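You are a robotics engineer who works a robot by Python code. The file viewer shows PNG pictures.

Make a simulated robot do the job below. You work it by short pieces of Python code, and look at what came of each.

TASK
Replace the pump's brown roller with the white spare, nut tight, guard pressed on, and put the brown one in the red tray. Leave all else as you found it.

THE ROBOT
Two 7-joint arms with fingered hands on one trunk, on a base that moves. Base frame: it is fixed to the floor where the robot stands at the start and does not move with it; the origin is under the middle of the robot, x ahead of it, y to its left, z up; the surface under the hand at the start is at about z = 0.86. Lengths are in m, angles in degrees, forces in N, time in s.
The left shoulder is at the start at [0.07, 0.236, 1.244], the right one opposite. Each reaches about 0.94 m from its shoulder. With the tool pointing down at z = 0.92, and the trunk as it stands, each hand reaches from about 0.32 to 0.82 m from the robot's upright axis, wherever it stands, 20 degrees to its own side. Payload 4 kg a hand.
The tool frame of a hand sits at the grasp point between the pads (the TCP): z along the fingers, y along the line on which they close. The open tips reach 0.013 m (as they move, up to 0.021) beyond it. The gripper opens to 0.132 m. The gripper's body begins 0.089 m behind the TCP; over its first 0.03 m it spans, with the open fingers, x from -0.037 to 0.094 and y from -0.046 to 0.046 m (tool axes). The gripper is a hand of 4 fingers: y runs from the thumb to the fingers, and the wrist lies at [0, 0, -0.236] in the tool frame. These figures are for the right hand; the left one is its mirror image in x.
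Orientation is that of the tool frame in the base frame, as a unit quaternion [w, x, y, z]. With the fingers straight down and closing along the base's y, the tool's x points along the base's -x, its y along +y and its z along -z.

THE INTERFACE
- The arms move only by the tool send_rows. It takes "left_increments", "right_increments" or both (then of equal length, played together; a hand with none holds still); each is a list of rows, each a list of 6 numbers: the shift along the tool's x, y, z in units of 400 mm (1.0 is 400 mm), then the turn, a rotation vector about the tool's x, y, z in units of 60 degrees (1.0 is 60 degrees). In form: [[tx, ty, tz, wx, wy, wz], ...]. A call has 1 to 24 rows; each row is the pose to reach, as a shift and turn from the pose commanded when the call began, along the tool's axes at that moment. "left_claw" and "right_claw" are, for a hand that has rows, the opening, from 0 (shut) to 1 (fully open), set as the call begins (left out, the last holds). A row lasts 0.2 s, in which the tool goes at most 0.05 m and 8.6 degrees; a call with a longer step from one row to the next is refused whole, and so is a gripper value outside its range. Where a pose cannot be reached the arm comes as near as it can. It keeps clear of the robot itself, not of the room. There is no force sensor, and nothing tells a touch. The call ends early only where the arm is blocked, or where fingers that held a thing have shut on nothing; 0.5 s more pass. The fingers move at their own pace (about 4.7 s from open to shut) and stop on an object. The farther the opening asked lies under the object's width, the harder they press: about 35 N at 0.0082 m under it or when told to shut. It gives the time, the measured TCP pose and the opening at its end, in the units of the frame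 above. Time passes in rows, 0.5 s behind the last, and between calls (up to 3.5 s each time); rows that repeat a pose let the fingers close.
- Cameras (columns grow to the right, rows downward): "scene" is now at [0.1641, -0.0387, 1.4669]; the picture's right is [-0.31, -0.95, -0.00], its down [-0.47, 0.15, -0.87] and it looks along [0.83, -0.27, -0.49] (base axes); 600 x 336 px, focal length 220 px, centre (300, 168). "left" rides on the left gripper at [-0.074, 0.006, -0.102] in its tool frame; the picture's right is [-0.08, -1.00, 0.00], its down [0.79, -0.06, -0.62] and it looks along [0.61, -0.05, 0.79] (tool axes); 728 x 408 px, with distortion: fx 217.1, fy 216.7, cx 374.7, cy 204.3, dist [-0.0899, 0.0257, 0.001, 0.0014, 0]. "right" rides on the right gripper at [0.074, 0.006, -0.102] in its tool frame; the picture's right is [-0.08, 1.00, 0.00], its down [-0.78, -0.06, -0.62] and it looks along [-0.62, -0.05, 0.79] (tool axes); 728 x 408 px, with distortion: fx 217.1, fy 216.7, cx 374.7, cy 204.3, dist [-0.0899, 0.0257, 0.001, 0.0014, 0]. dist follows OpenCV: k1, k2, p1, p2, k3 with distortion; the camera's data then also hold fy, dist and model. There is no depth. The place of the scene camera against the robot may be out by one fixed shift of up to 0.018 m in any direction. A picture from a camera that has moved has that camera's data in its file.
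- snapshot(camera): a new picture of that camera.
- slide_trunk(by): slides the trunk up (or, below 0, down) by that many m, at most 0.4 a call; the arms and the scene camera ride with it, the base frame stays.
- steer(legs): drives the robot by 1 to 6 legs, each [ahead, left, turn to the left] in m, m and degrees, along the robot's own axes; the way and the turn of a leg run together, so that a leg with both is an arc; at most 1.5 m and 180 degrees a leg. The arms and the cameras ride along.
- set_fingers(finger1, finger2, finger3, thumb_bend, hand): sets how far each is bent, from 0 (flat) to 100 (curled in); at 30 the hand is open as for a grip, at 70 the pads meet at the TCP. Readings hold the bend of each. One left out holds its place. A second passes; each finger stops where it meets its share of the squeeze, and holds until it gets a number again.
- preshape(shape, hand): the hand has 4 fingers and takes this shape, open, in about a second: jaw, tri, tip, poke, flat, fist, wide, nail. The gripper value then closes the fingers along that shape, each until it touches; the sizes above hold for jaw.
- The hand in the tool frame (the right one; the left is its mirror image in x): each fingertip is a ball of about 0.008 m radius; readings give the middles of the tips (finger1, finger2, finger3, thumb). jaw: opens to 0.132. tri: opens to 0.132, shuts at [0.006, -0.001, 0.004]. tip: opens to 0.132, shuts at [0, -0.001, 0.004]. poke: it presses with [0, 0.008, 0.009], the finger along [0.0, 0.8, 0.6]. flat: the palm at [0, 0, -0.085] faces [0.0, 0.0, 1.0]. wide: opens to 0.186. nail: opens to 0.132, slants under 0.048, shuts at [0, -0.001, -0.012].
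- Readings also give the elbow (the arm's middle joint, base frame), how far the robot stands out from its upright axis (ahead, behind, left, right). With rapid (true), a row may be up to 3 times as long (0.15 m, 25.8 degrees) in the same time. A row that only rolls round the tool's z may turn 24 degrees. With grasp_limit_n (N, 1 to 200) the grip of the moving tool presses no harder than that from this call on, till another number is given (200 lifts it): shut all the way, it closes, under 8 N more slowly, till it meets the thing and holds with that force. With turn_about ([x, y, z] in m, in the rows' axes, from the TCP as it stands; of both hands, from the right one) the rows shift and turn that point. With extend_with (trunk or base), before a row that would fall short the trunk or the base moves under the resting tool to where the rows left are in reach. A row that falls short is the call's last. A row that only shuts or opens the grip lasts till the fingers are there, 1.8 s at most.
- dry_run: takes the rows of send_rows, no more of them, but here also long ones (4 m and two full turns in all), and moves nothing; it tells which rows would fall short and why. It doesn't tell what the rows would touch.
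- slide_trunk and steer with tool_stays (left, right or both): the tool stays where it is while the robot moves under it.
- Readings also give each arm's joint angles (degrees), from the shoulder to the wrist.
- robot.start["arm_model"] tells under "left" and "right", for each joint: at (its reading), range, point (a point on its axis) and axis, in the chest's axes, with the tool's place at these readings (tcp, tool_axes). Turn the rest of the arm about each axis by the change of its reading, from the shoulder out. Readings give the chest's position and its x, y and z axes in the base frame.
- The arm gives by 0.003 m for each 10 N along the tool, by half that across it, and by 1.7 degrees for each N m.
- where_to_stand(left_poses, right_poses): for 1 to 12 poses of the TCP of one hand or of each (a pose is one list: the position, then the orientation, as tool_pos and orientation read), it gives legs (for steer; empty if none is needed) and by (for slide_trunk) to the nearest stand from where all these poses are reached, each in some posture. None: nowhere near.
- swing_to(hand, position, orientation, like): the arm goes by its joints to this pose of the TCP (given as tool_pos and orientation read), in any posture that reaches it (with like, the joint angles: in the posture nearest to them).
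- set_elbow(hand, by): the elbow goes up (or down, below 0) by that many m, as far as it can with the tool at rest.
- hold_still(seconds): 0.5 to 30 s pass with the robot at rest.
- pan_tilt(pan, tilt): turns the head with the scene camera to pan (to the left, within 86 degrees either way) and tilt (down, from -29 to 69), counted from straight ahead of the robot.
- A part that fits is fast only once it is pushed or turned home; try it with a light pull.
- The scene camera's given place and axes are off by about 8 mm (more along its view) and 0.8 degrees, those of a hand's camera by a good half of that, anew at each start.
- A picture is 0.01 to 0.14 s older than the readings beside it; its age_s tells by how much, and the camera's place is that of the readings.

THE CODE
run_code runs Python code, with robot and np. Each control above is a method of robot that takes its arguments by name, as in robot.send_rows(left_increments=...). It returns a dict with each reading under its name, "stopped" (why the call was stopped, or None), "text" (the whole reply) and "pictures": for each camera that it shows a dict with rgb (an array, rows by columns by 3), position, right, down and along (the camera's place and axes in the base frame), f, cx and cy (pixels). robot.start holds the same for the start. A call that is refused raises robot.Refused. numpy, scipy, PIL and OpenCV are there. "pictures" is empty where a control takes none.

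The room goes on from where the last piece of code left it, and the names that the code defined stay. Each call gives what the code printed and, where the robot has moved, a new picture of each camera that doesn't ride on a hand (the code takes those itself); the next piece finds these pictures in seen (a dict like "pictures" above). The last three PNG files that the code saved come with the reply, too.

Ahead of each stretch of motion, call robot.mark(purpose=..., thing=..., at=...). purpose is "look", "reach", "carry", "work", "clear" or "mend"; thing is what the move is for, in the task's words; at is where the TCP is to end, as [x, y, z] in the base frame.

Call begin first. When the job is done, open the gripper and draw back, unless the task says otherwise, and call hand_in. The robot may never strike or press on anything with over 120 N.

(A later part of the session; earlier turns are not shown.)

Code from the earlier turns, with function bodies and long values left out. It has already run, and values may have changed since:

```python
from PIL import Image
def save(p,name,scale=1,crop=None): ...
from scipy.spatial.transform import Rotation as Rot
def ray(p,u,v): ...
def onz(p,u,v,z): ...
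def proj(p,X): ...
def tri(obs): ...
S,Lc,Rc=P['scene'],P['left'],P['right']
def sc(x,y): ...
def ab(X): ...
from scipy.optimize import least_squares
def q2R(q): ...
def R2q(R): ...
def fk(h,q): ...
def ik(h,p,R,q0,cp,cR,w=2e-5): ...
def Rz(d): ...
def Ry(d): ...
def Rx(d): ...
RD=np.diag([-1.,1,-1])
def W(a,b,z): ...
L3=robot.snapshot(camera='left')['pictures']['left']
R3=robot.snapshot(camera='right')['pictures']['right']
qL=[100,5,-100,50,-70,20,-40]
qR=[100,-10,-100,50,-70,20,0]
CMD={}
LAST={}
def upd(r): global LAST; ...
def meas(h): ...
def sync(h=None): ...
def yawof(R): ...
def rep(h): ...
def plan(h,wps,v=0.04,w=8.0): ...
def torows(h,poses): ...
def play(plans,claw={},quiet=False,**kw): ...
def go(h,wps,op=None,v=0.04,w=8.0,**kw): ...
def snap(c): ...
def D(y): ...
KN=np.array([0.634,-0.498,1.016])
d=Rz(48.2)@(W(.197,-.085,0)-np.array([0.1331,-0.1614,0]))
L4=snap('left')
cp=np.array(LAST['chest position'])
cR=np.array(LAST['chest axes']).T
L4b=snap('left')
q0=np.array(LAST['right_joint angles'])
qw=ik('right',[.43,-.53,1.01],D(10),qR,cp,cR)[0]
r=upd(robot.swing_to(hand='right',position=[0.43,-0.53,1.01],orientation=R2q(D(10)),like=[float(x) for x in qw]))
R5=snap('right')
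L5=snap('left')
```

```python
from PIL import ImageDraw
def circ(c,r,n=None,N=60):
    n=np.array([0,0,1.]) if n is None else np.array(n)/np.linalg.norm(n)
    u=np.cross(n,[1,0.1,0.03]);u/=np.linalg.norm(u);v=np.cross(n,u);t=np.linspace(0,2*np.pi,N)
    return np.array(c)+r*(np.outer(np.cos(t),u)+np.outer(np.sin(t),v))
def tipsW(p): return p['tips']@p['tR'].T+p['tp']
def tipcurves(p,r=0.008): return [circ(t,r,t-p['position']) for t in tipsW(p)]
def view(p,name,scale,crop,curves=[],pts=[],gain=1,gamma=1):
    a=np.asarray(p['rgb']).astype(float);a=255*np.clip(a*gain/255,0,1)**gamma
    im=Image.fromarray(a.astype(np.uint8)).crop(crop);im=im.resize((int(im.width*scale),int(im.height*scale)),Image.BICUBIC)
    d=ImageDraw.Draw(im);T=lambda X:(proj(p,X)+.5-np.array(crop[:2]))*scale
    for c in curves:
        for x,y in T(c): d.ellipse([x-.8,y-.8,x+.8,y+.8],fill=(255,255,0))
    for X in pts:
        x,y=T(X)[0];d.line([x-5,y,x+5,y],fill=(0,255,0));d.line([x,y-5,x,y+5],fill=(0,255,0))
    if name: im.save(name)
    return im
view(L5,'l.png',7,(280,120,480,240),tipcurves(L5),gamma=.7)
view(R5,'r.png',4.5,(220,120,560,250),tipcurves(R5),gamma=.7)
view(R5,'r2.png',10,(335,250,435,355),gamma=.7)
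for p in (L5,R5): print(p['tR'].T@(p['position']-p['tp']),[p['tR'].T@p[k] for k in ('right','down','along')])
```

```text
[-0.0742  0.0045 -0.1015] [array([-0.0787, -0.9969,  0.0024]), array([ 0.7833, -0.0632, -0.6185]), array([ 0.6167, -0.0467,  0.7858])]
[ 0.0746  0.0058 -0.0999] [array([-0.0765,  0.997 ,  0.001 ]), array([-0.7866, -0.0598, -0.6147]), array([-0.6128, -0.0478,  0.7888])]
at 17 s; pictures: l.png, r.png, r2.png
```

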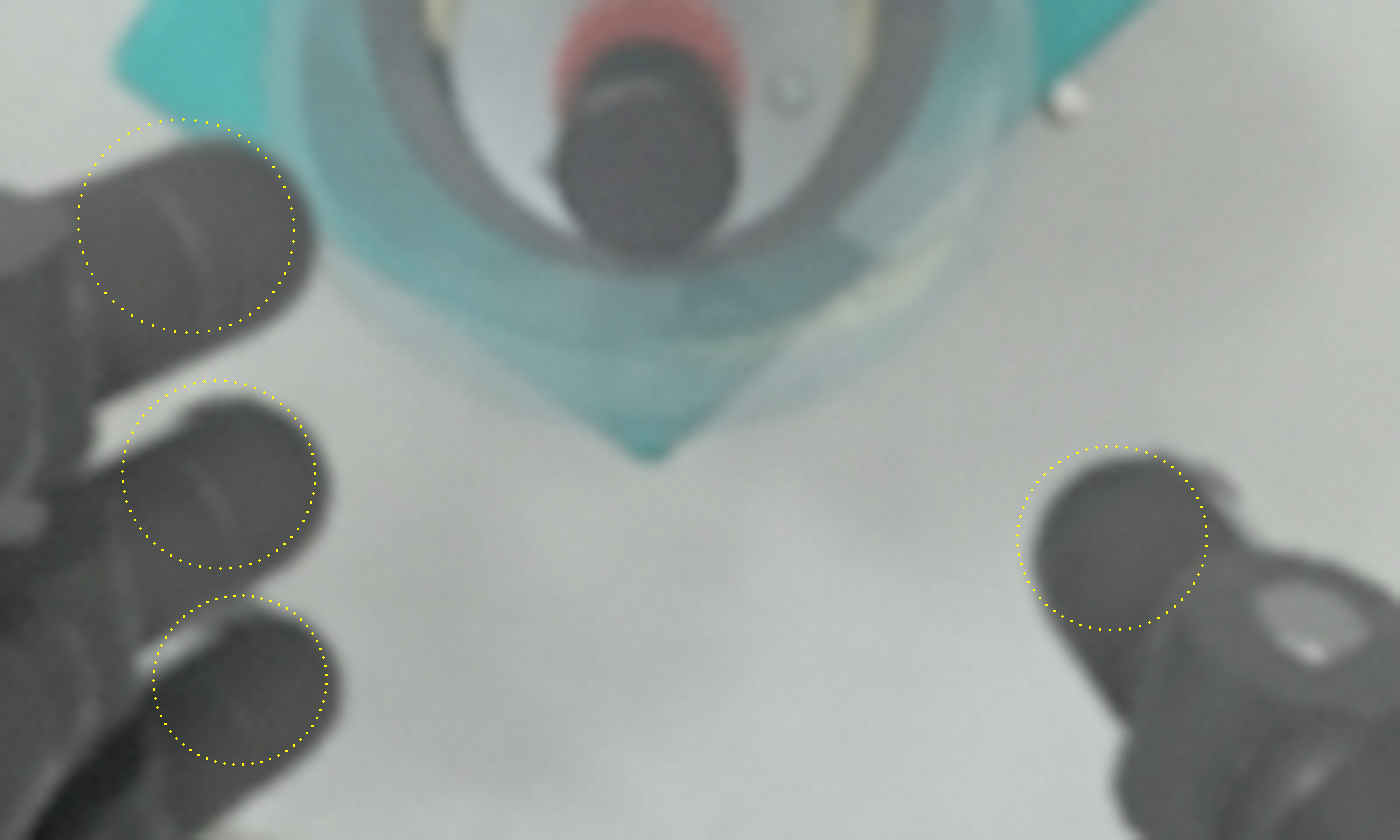

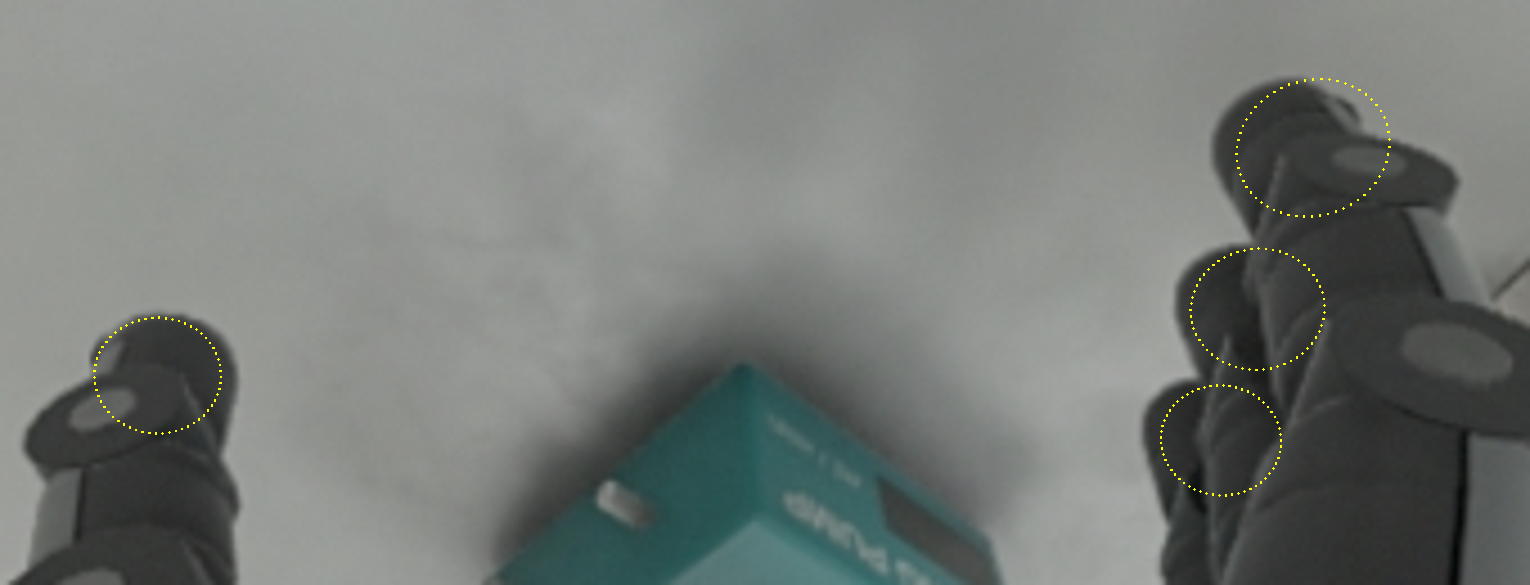

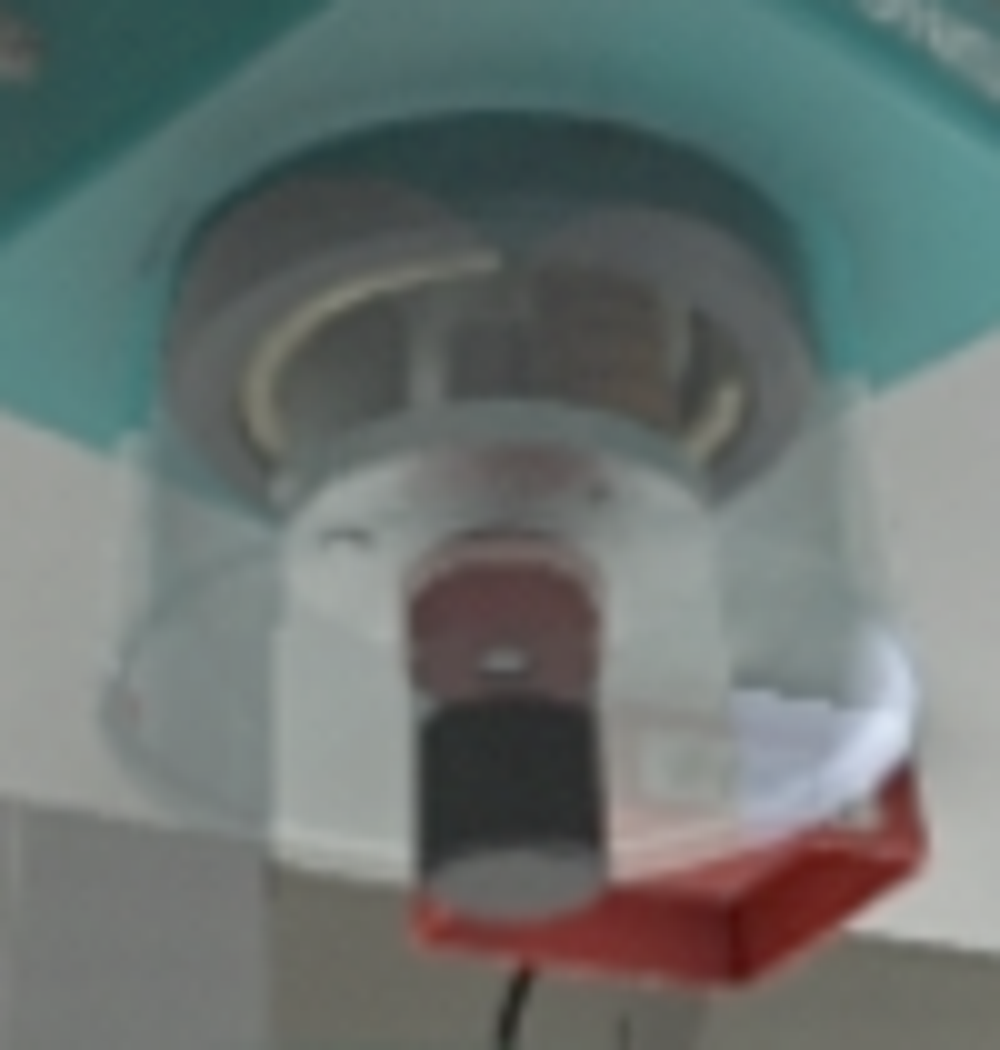

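```python
from scipy.ndimage import map_coordinates, gaussian_filter, gaussian_filter1d
for p,h in ((Lc,'left'),(Rc,'right')):
    p['tp']=np.array(robot.start[h+'_tool_pos']);p['tR']=q2R(robot.start[h+'_orientation']);p['tips']=np.array(robot.start[h+'_fingertips']);p['cam']=h
L3['cam']='left';R3['cam']='right'
def camR(p):
    M=np.stack([p['right'],p['down'],p['along']],1);U,_,Vt=np.linalg.svd(M);return U@Vt
NOM={}
for h,ps,t in (('left',[Lc,L4,L5],[-0.074,0.006,-0.102]),('right',[Rc,R5],[0.074,0.006,-0.102])):
    NOM[h]=(np.array(t),Rot.from_matrix([p['tR'].T@camR(p) for p in ps]).mean().as_matrix())
    print([p['tR'].T@(p['position']-p['tp']) for p in ps]);print(NOM[h][1])
def toolcam(h,x):
    t,R=NOM[h];R2=R@Rot.from_rotvec(x[3:6]).as_matrix();t2=t+R@x[:3]
    return dict(position=t2,right=R2[:,0],down=R2[:,1],along=R2[:,2],f=217.1,fy=216.7,cx=374.7,cy=204.3,dist=Lc['dist'])
def gray(p,s=0.6): return gaussian_filter(np.asarray(p['rgb']).astype(float).mean(2),s)
def edge_along(G,c,d,r0,r1,sign=1):
    rs=np.arange(r0,r1,0.1);val=map_coordinates(G,[c[1]+d[1]*rs,c[0]+d[0]*rs],order=3,mode='nearest')
    g=gaussian_filter1d(val,5,order=1,mode='nearest')*10;g=g*sign if sign else abs(g);i=np.argmax(g);return c+d*rs[i],g[i]
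def tipedges(p,rngs,x=np.zeros(6)):
    G=gray(p);tc=toolcam(p['cam'],x);out=[]
    for k,(a0,a1) in rngs.items():
        t=p['tips'][k].copy();t[0]=round(t[0]/0.0228)*0.0228
        c=proj(tc,t)[0];cv=proj(tc,circ(t,0.008,t-tc['position'],37))[:-1]
        for e in cv:
            d=e-c;rr=np.linalg.norm(d);d/=rr;a=np.degrees(np.arctan2(-d[1],d[0]))
            if (a-a0)%360<=(a1-a0)%360:
                q,g=edge_along(G,c,d,rr-6,rr+7)
                if g>4: out.append((t,q))
    return out
EDG={'left':tipedges(L5,{0:(-50,90),1:(-40,90),2:(-40,40),3:(100,200)})+tipedges(L4,{0:(-50,90),1:(-40,90),2:(-40,40),3:(100,200)})+tipedges(Lc,{0:(-10,80),1:(-10,60),2:(-10,50),3:(100,190)}),
     'right':sum([tipedges(p,{0:(105,190),1:(120,190),2:(130,190),3:(-10,80)}) for p in (Rc,R5)],[])}
CAL={}
def tipres(h,x,rad=0.008):
    tc=toolcam(h,x);o=[]
    for t,q in EDG[h]:
        a,d=ray(tc,*q);o.append(np.linalg.norm(np.cross(t-a,d))-rad)
    return np.array(o)
for h in EDG:
    s=least_squares(lambda x:np.r_[tipres(h,x,x[6])/0.0006,x[:3]/0.003,x[3:6]/0.005,(x[6]-.008)/.0003],np.r_[np.zeros(6),.008],x_scale=.001,loss='soft_l1')
    CAL[h]=s.x[:6];print(h,s.x*1000,len(EDG[h]),tipres(h,s.x,s.x[6]).std())
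def toolpose(p):
    t,R=NOM[p['cam']];Rt=camR(p)@R.T;return p['position']-Rt@t,Rt
def cal(p,x=None):
    pt,Rt=toolpose(p);tc=toolcam(p['cam'],CAL[p['cam']] if x is None else x);q=dict(p)
    q['position']=pt+Rt@tc['position']
    for k in ('right','down','along'): q[k]=Rt@tc[k]
    q['tp'],q['tR']=pt,Rt
    return q
cL,cRr=cal(L5),cal(R5)
l=lambda x,y:(cL,300+x/7-.5,50+y/7-.5);rr=lambda x,y:(cRr,335+x/10-.5,250+y/10-.5)
print('knob top',tri([l(509,660),rr(515,884),(cal(Rc),330+441/6-.5,160+660/6-.5)]))
print('pin',tri([l(650,582),rr(348,545),(cal(L3),435/2-.5,61/2-.5)]))
print('corner near',tri([l(512,958),(cRr,220+760/4.5-.5,120+520/4.5-.5)]))
print('corner',tri([(cL,914/2-.5,214/2-.5),(cRr,640/2-.5,568/2-.5)]))
print('corner',tri([(cL,591/2-.5,259/2-.5),(cRr,901/2-.5,547/2-.5)]))
```

```text
[array([-0.0733,  0.0065, -0.1005]), array([-0.0735,  0.0052, -0.1027]), array([-0.0742,  0.0045, -0.1015])]
[[-0.0783  0.7838  0.6161]
 [-0.9969 -0.0623 -0.0474]
 [ 0.0012 -0.6179  0.7863]]
[array([ 0.0731,  0.0045, -0.1012]), array([ 0.0746,  0.0058, -0.0999])]
[[-0.0763 -0.7858 -0.6137]
 [ 0.9971 -0.06   -0.0471]
 [ 0.0001 -0.6155  0.7881]]
left [-0.1617  0.4574 -0.1614 12.686   2.9819 -2.8048  7.486 ] 125 0.0008267696509786365
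right [ 0.2996 -0.8898 -3.1601  0.8151 -0.9136 -1.6197  8.1626] 62 0.0002479888142325326
knob top (array([ 0.6334, -0.4972,  1.0121]), [0.0018, 0.0015, 0.0004])
pin (array([ 0.6226, -0.5086,  0.9761]), [0.0148, 0.0086, 0.0221])
corner near (array([ 0.5382, -0.5039,  0.9323]), [0.0018, 0.0018])
corner (array([ 0.6561, -0.5929,  0.9305]), [0.0016, 0.0016])
corner (array([ 0.6128, -0.4017,  0.9284]), [0.0012, 0.0012])
at 17 s; pictures: none, as the robot has not moved
```

```python
NOM['left']=(np.array([-0.0738,0.0057,-0.1016]),NOM['left'][1]);NOM['right']=(np.array([0.0738,0.0057,-0.1016]),NOM['right'][1])
x0=np.array([-.001,-.001,0,0,0,0])
e1=tipedges(L5,{0:(-50,20),1:(-40,90),2:(-40,40),3:(100,200)},x0);e2=tipedges(Lc,{0:(-10,80),1:(-10,60),2:(-10,50),3:(100,190)},x0)
def fitcal(h):
    s=least_squares(lambda x:np.r_[tipres(h,x,x[6])/0.0006,x[:3]/0.003,x[3:6]/0.004,(x[6]-.008)/.0002],np.r_[np.zeros(6),.008],x_scale=.001)
    CAL[h]=s.x[:6];print(h,s.x*1000,len(EDG[h]),tipres(h,s.x,s.x[6]).std())
for e in (e1,e2,e1+e2):
    EDG['left']=e;fitcal('left')
fitcal('right')
print((tipres('left',CAL['left'])*1000).round(1))
cL,cRr=cal(L5),cal(R5)
print(cL['tp'],L5['tp'],cRr['tp'],R5['tp'],cal(L4)['tp'])
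print('knob top',tri([l(509,660),rr(515,884)]))
print('pin',tri([l(650,582),rr(348,545)]))
print('corner near',tri([l(512,958),(cRr,220+760/4.5-.5,120+520/4.5-.5)]))
print('corner',tri([(cL,914/2-.5,214/2-.5),(cRr,640/2-.5,568/2-.5)]))
print('corner',tri([(cL,591/2-.5,259/2-.5),(cRr,901/2-.5,547/2-.5)]))
print(onz(*l(509,660),1.012),onz(*rr(515,884),1.012))
view(cal(Lc),'l.png',4.5,(220,120,560,250),tipcurves(cal(Lc)),gamma=.7)
view(cL,'l2.png',7,(280,120,480,240),tipcurves(cL),gamma=.7)
```

```text
left [-0.3099 -1.338  -0.1616  0.6514  0.5239  0.2067  8.0073] 40 0.00016470309144079294
left [-0.626  -0.6858  0.0642  3.5816  3.5557 -1.2687  8.0331] 33 0.00046768508866364155
left [-0.8091 -0.8092 -0.0242  4.0913  4.3293 -0.6142  8.0418] 73 0.00034149380207419786
right [ 0.5437 -0.782  -3.6995  0.6685 -0.7255 -1.5833  8.0923] 62 0.0002502189376716887
[ 0.3  0.3  0.3  0.2  0.1  0.1 -0.  -0.1 -0.3 -0.3 -0.3 -0.2 -0.2 -0.2
 -0.1 -0.1  0.  -0.1 -0.1 -0.1 -0.2 -0.1  0.   0.1  0.1  0.2  0.2  0.3
  0.2  0.1 -0.1 -0.1 -0.1  0.1  0.2  0.2  0.2  0.1 -0.  -0.2  0.1  0.2
  0.3  0.4  0.3  0.4  0.4  0.2  0.1  0.1  0.2  0.4  0.6  0.7  0.7  0.7
  0.7 -0.7 -0.7 -0.7 -0.7 -0.7 -0.7 -0.8  0.1  0.2  0.2  0.4  0.5  0.1
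 -0.   0.   0. ]
[ 0.6326 -0.5015  1.0929] [ 0.6323 -0.5003  1.093 ] [ 0.4301 -0.5295  1.0087] [ 0.431  -0.5294  1.0105] [ 0.6305 -0.5015  1.0926]
knob top (array([ 0.633 , -0.4972,  1.0125]), [0.0017, 0.0017])
pin (array([ 0.6306, -0.518 ,  0.9718]), [0.0016, 0.0016])
corner near (array([ 0.5373, -0.5038,  0.9335]), [0.0019, 0.0019])
corner (array([ 0.6549, -0.5924,  0.9316]), [0.0016, 0.0016])
corner (array([ 0.6119, -0.4019,  0.9294]), [0.0014, 0.0014])
[ 0.633  -0.4988  1.012 ] [ 0.6343 -0.4953  1.012 ]
at 17 s; pictures: l.png, l2.png
```

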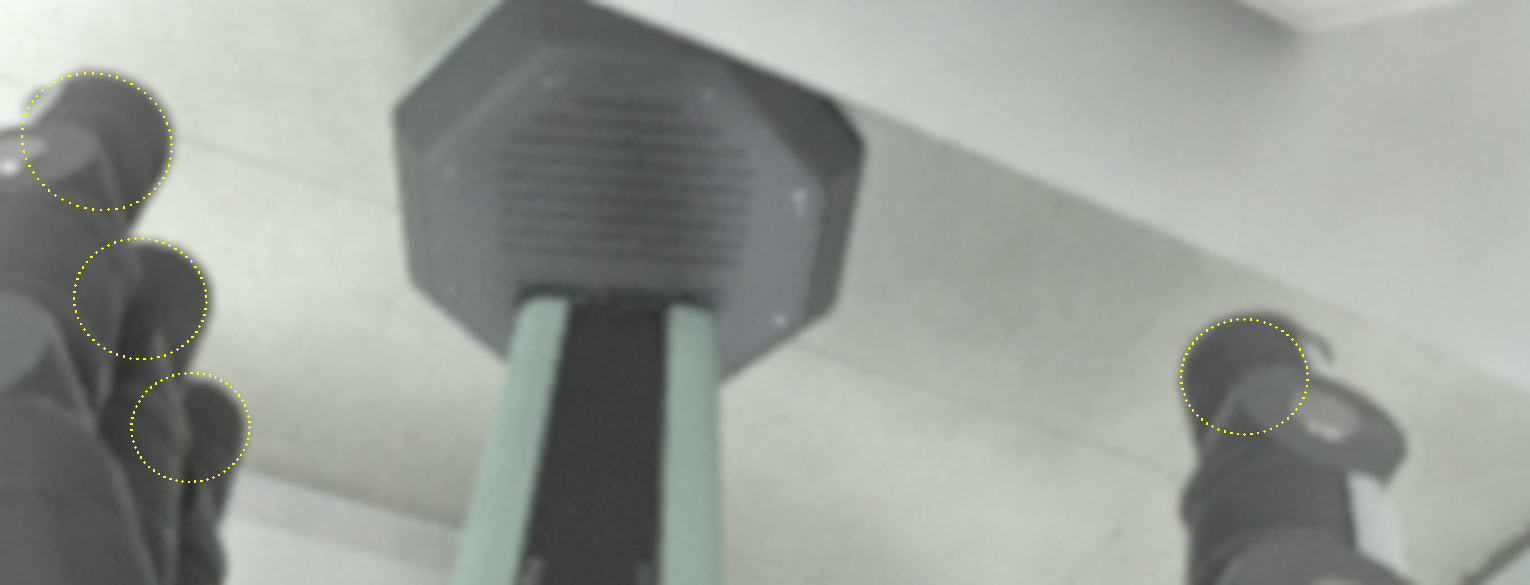

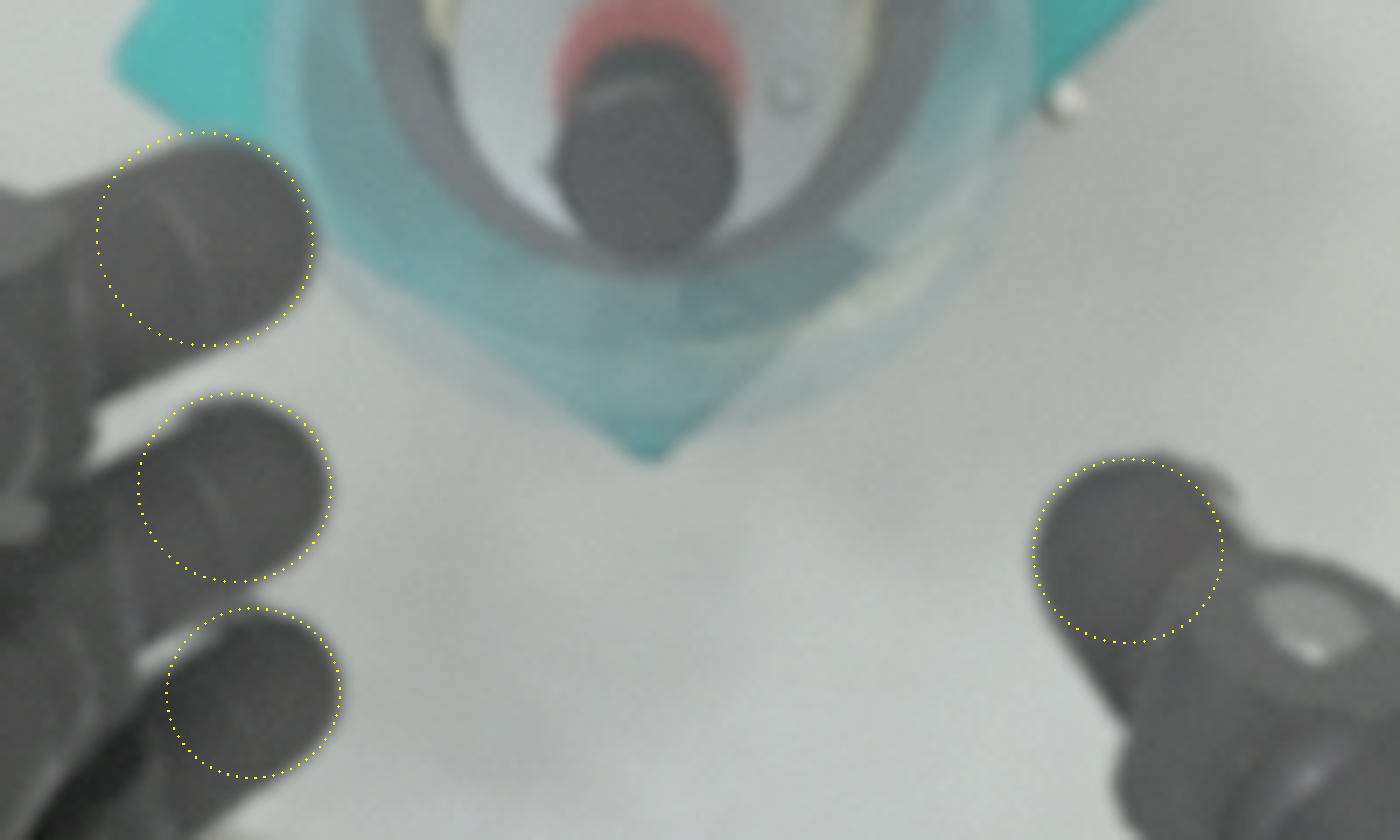

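```python
AX=np.array([0.633,-0.4988])
def zat(p,u,v,xy):
    o,d=ray(p,u,v);s=((np.array(xy)-o[:2])@d[:2])/(d[:2]@d[:2]);return o[2]+s*d[2]
print('knob base',zat(*rr(512,738),AX),'nut top',zat(*rr(505,660),AX),'plate top',zat(*rr(500,555),AX))
robot.mark(purpose='reach',thing='guard',at=[0.633,-0.498,1.0075])
r=upd(robot.preshape(shape='tip',hand='left'));rep('left');print(r['left_fingertips'],r['right_tool_pos'])
CMD['left']=(np.array([0.6325,-0.501,1.093]),q2R(r['left_orientation']))
go('left',[([0.633,-0.4978,1.04],D(0))],op=0.045,v=0.012)
L6=cal(snap('left'));print(L6['tp'],L6['tips'],LAST['right_tool_pos'],cal(snap('right'))['tp'])
view(L6,'l.png',4,(220,20,560,280),tipcurves(L6)+[circ([*AX,1.012],.011),circ([*AX,.992],.011)],gamma=.7)
```

```text
knob base 0.9952796369393557 nut top 0.9853074250103228 plate top 0.9710781278278984
left t 17.8 pos [ 0.6322 -0.5004  1.0931] err mm [-1.8 -2.4  2.1] rot err [ 0.11 -0.23 -0.11] yaw -0.1 open 0.1308 bend [5.0, 30.0, 5.0, 32.0] q [118.1, 14.2, -118.4, 85.1, -71.8, 28.6, -65.1] stopped None
[[-0.024, 0.0991, -0.0088], [0.0004, 0.0728, 0.0052], [0.0233, 0.0993, -0.0092], [-0.0004, -0.0728, 0.0045]] [0.4309, -0.5296, 1.0106]
left t 20.1 pos [ 0.6319 -0.4962  1.0404] err mm [-1.1  1.6  0.4] rot err [-0.11  0.11 -0.11] yaw -0.1 open 0.0466 bend [4.0, 57.0, 4.0, 55.0] q [113.0, 15.6, -119.2, 87.2, -68.1, 22.9, -63.3] stopped None
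[ 0.6317 -0.4961  1.0395] [[-0.024   0.0991 -0.0088]
 [-0.0002  0.0291  0.0045]
 [ 0.0233  0.0993 -0.0092]
 [ 0.0004 -0.0348  0.0034]] [0.4309, -0.5295, 1.0106] [ 0.4301 -0.5296  1.0088]
at 20 s; pictures: scene, l.png
```

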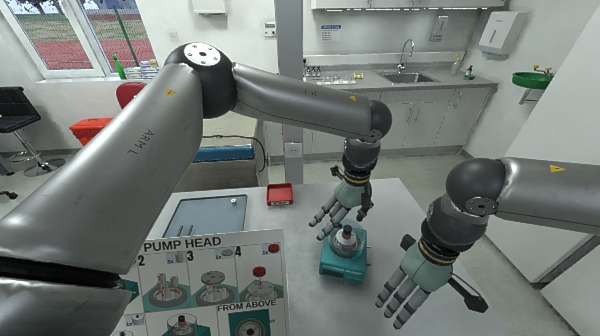

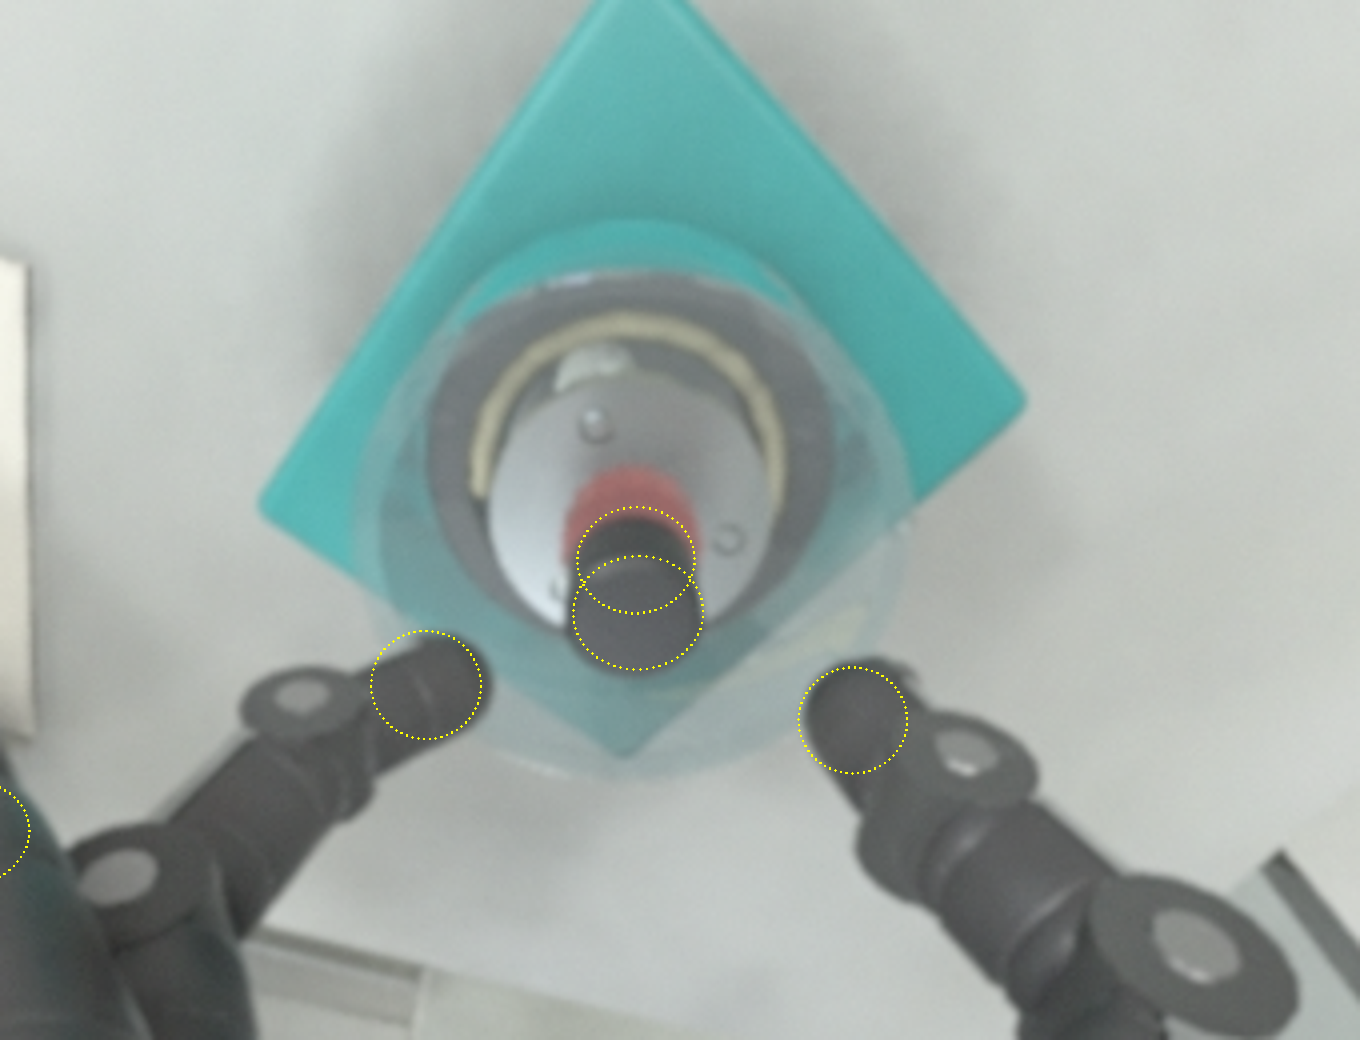

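```python
PICS=[L5,L6]
def grip(h,op,n=1,**kw): return play({h:[CMD[h]]*n},claw={h:op/0.132},**kw)
go('left',[([0.634,-0.498,1.0095],D(0))],op=0.034,v=0.008)
L7=cal(snap('left'));print(L7['tp'],L7['tips'][[1,3]])
grip('left',0,grasp_limit_n=25)
L8=cal(snap('left'));print(L8['tp'],L8['tips'][[1,3]])
R8=cal(snap('right'))
view(L8,'l.png',6,(260,70,500,260),tipcurves(L8)+[circ([*AX,1.012],.011),circ([*AX,.995],.011)],gamma=.7)
view(R8,'r.png',6,(290,180,490,365),gamma=.7)
```

```text
left t 21.2 pos [ 0.6342 -0.4955  1.0105] err mm [0.2 2.5 1. ] rot err [-0.11  0.11 -0.11] yaw -0.1 open 0.0351 bend [0.0, 60.0, 0.0, 59.0] q [109.9, 15.3, -120.2, 86.4, -66.3, 20.5, -63.3] stopped None
[ 0.6342 -0.4973  1.0089] [[ 0.0005  0.0252  0.0049]
 [-0.0004 -0.0267  0.0026]]
left t 22.9 pos [ 0.6342 -0.4957  1.01  ] err mm [0.2 2.3 0.5] rot err [-0.11  0.11 -0.11] yaw -0.1 open 0.0205 bend [11.0, 66.0, 11.0, 64.0] q [109.9, 15.4, -120.2, 86.5, -66.2, 20.4, -63.2] stopped None
[ 0.6342 -0.4965  1.0086] [[ 0.0005  0.0161  0.004 ]
 [ 0.0005 -0.0189  0.0028]]
at 23 s; pictures: scene, l.png, r.png
```

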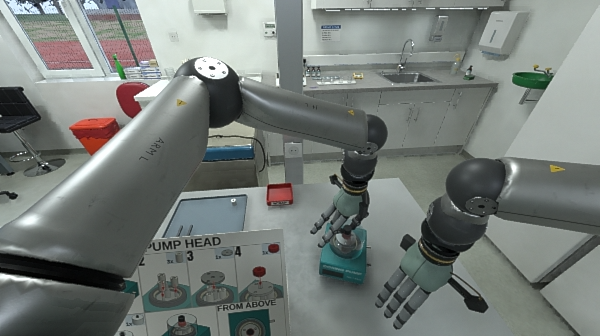

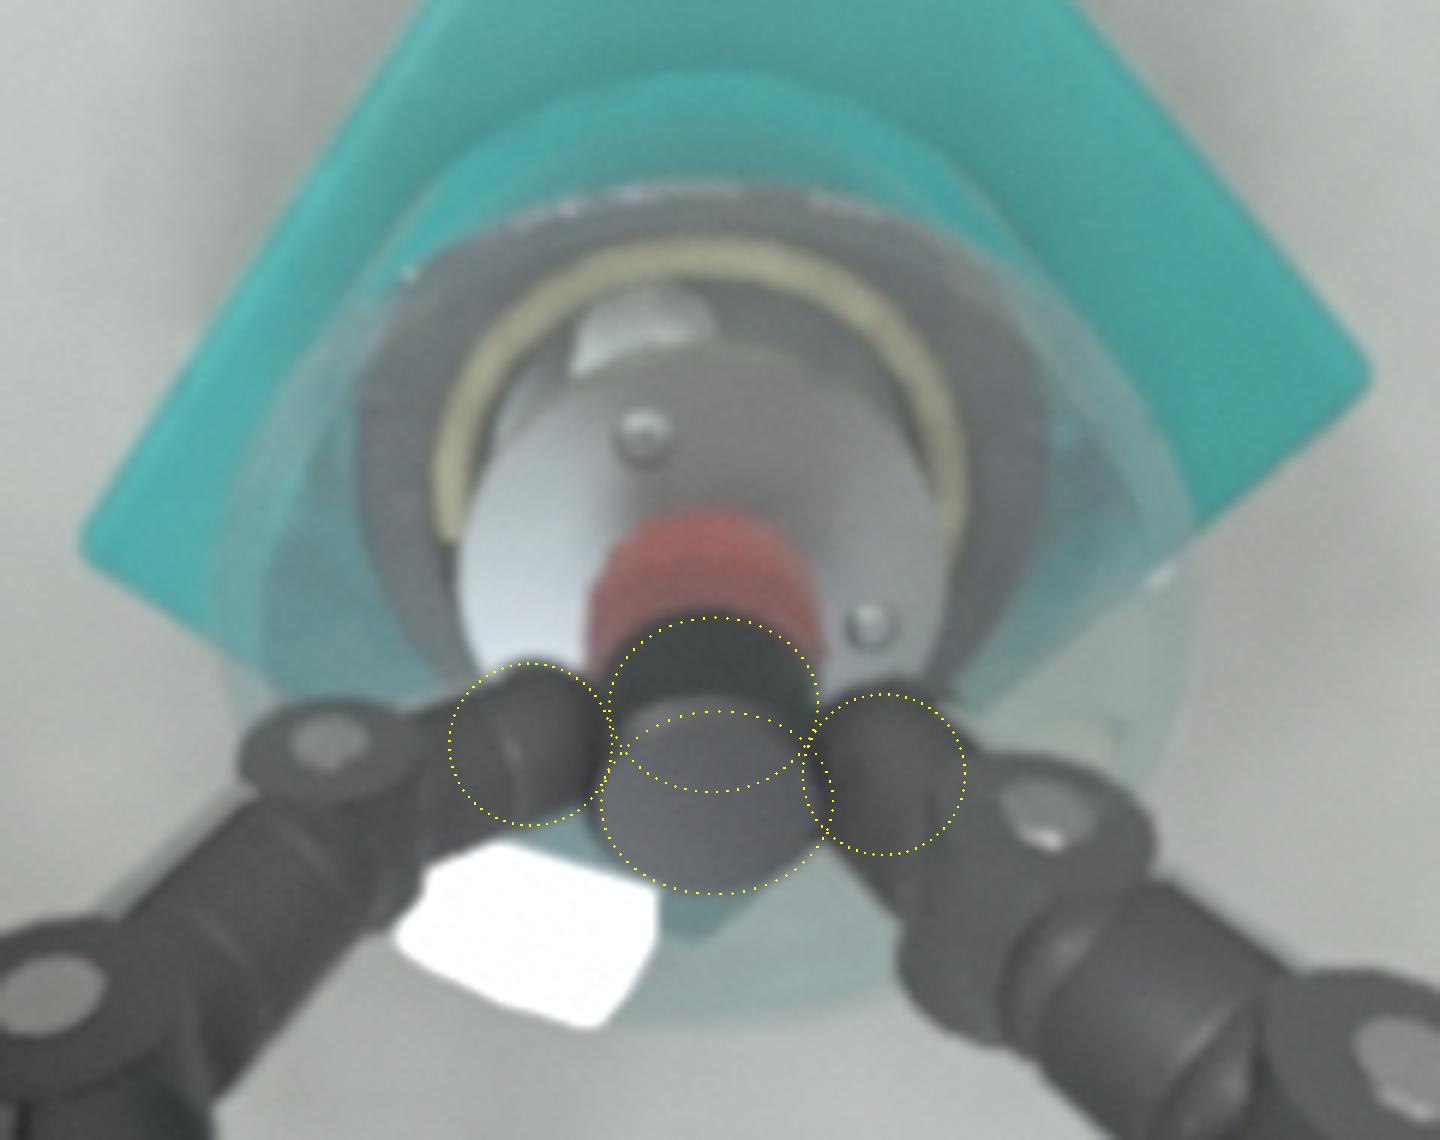

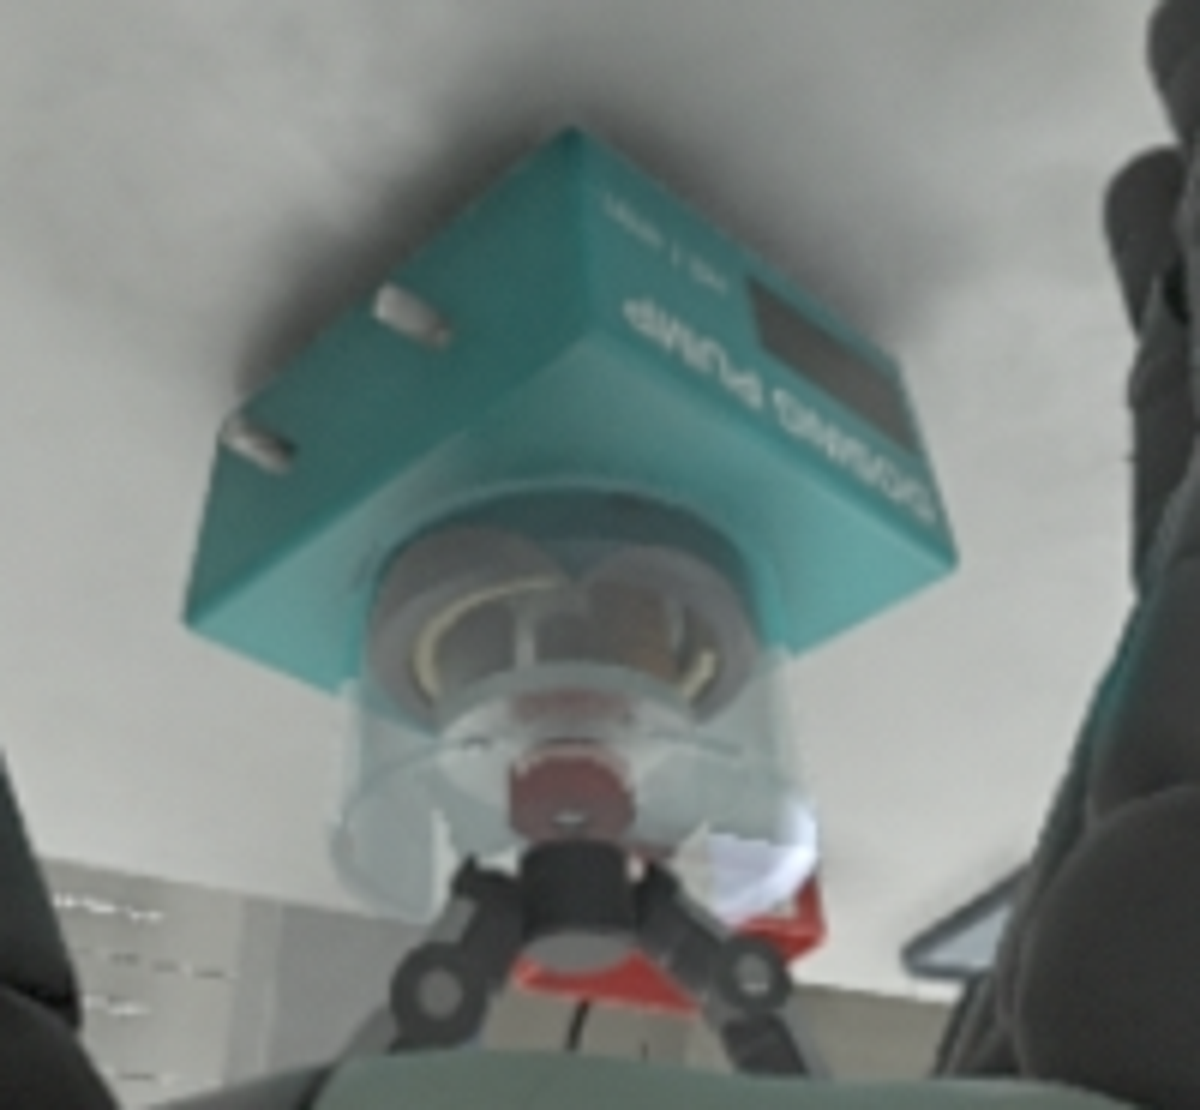

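```python
G_ON=CMD['left']
robot.mark(purpose='work',thing='guard',at=[0.634,-0.498,1.0215])
go('left',[([0.634,-0.498,1.0215],None)],v=0.002)
L9=cal(snap('left'));print(L9['tp'],L9['tips'][[1,3]])
R9=cal(snap('right'))
view(L9,'l.png',6,(260,70,500,260),gamma=.7)
view(R9,'r.png',6,(290,180,490,365),gamma=.7)
```

```text
left t 24.5 pos [ 0.6328 -0.496   1.0222] err mm [-1.2  2.   0.7] rot err [ 0.    0.23 -0.11] yaw -0.1 open 0.0204 bend [23.0, 66.0, 23.0, 64.0] q [111.0, 15.5, -119.7, 86.6, -67.2, 21.5, -63.4] stopped None
[ 0.633  -0.4948  1.0201] [[ 0.0005  0.0161  0.004 ]
 [ 0.0002 -0.018   0.0023]]
at 25 s; pictures: scene, l.png, r.png
```

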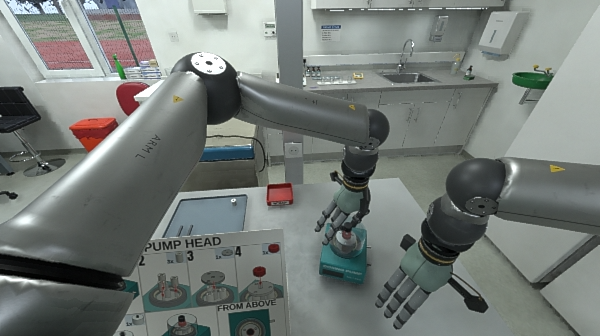

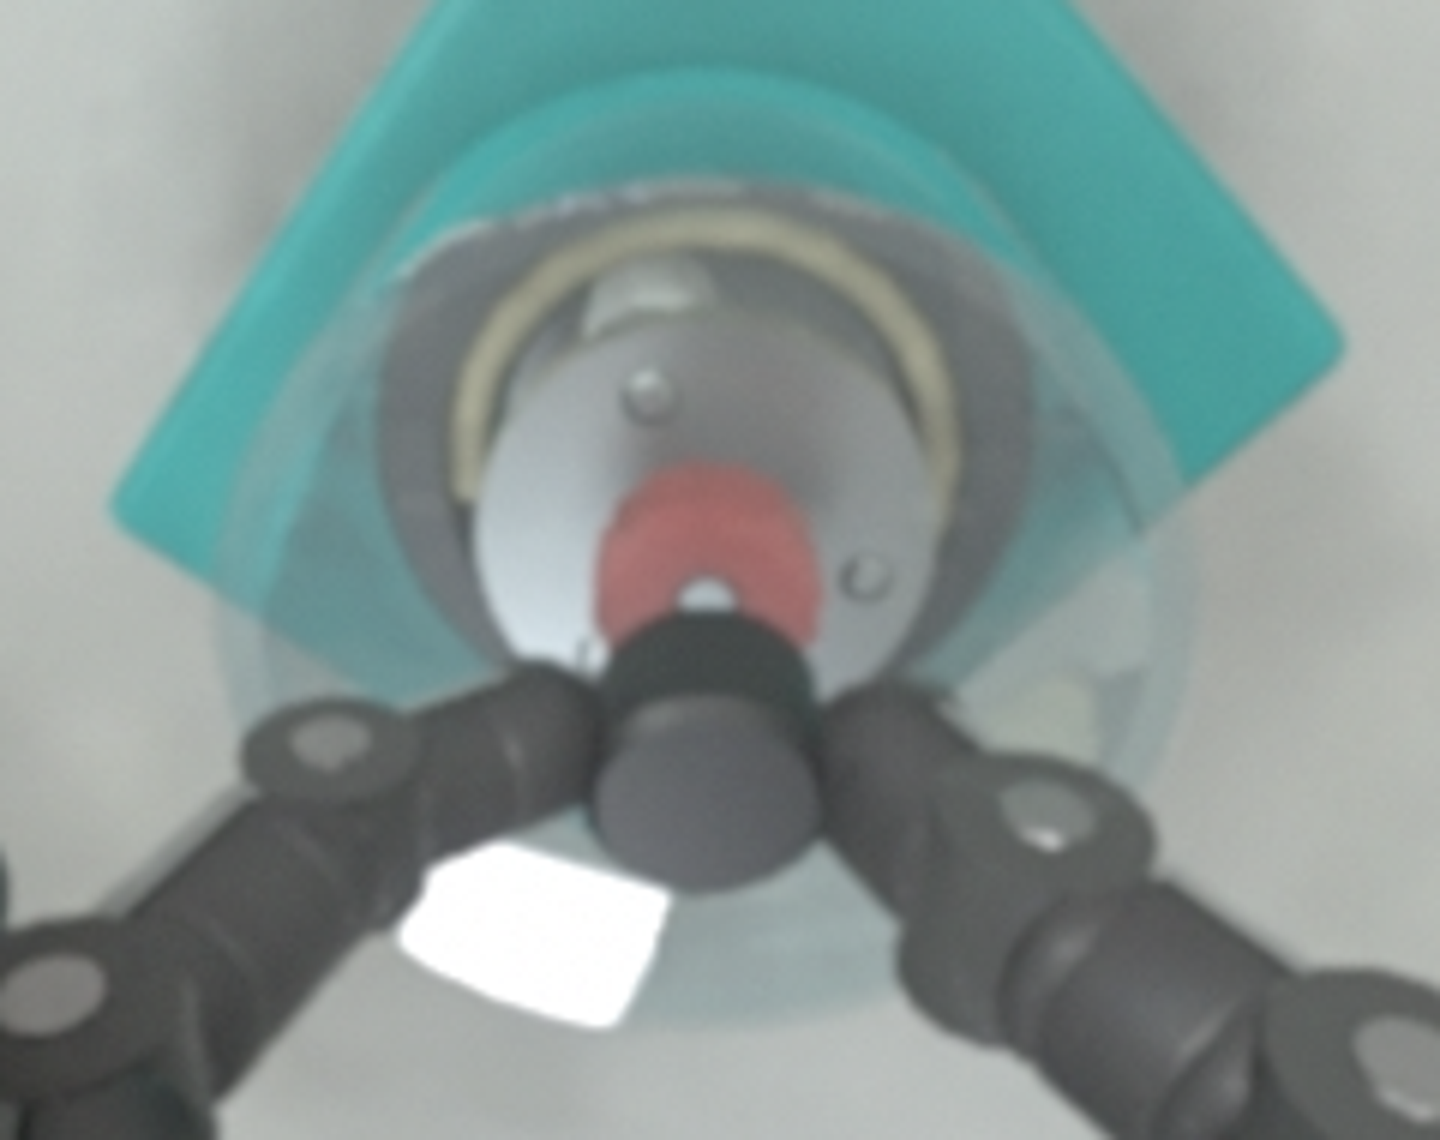

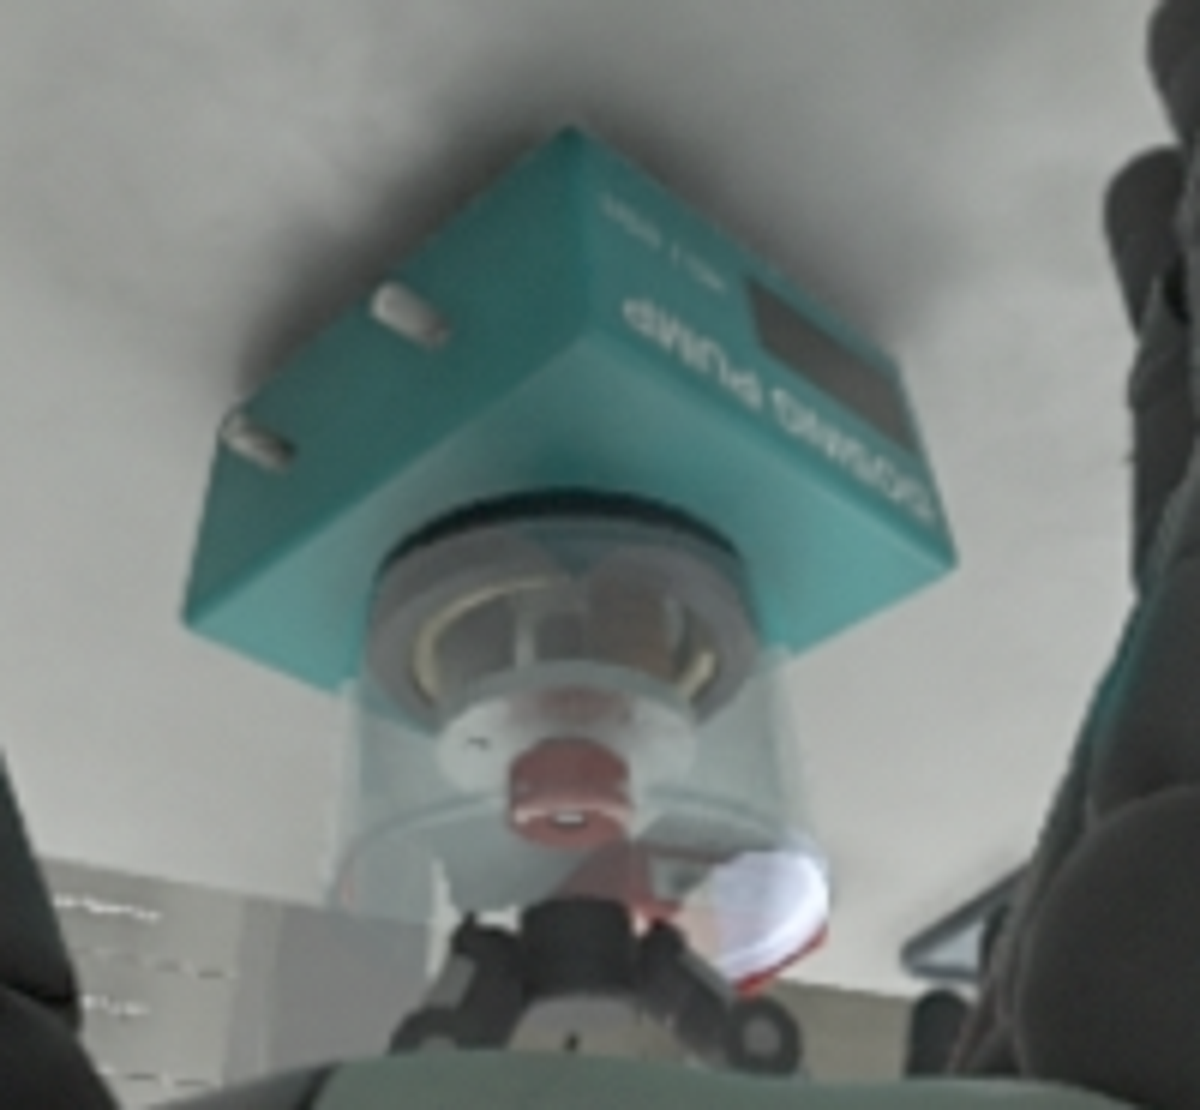

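```python
GS=W(.928,-.22,0.938);print(GS,ik('left',GS,D(0),LAST['left_joint angles'],cp,cR)[:2])
robot.mark(purpose='carry',thing='guard',at=list(GS))
go('left',[([0.634,-0.498,1.04],None,0.01),([0.634,-0.498,1.09],None,0.02),([0.66,-0.498,1.10],None),([GS[0]-0.02,GS[1],1.09],None,0.035),([GS[0],GS[1],1.06],None),([GS[0],GS[1],0.97],None,0.03),([GS[0],GS[1],0.947],None,0.012)])
L10=cal(snap('left'));print(L10['tp'],L10['tips'])
view(L10,'l.png',2,(0,0,728,408),[circ([GS[0],GS[1],.86],.05)])
```

```text
[ 0.818  -0.4903  0.938 ] (array([  99.0053,    8.3434, -144.1078,   46.421 ,  -52.2155,   40.8664,
        -85.5131]), np.float64(2.20657781795063e-05))
left t 28.9 pos [ 0.8159 -0.4882  0.9488] err mm [-2.1  2.1  1.8] rot err [ 0.    0.23 -0.11] yaw -0.1 open 0.0204 bend [25.0, 66.0, 25.0, 64.0] q [97.3, 11.9, -130.4, 45.4, -65.0, 31.7, -95.5] stopped None
[ 0.8149 -0.4891  0.947 ] [[-0.0234  0.0787  0.004 ]
 [ 0.0005  0.0161  0.004 ]
 [ 0.0227  0.079   0.0035]
 [ 0.0002 -0.018   0.0023]]
at 29 s; pictures: scene, l.png
```

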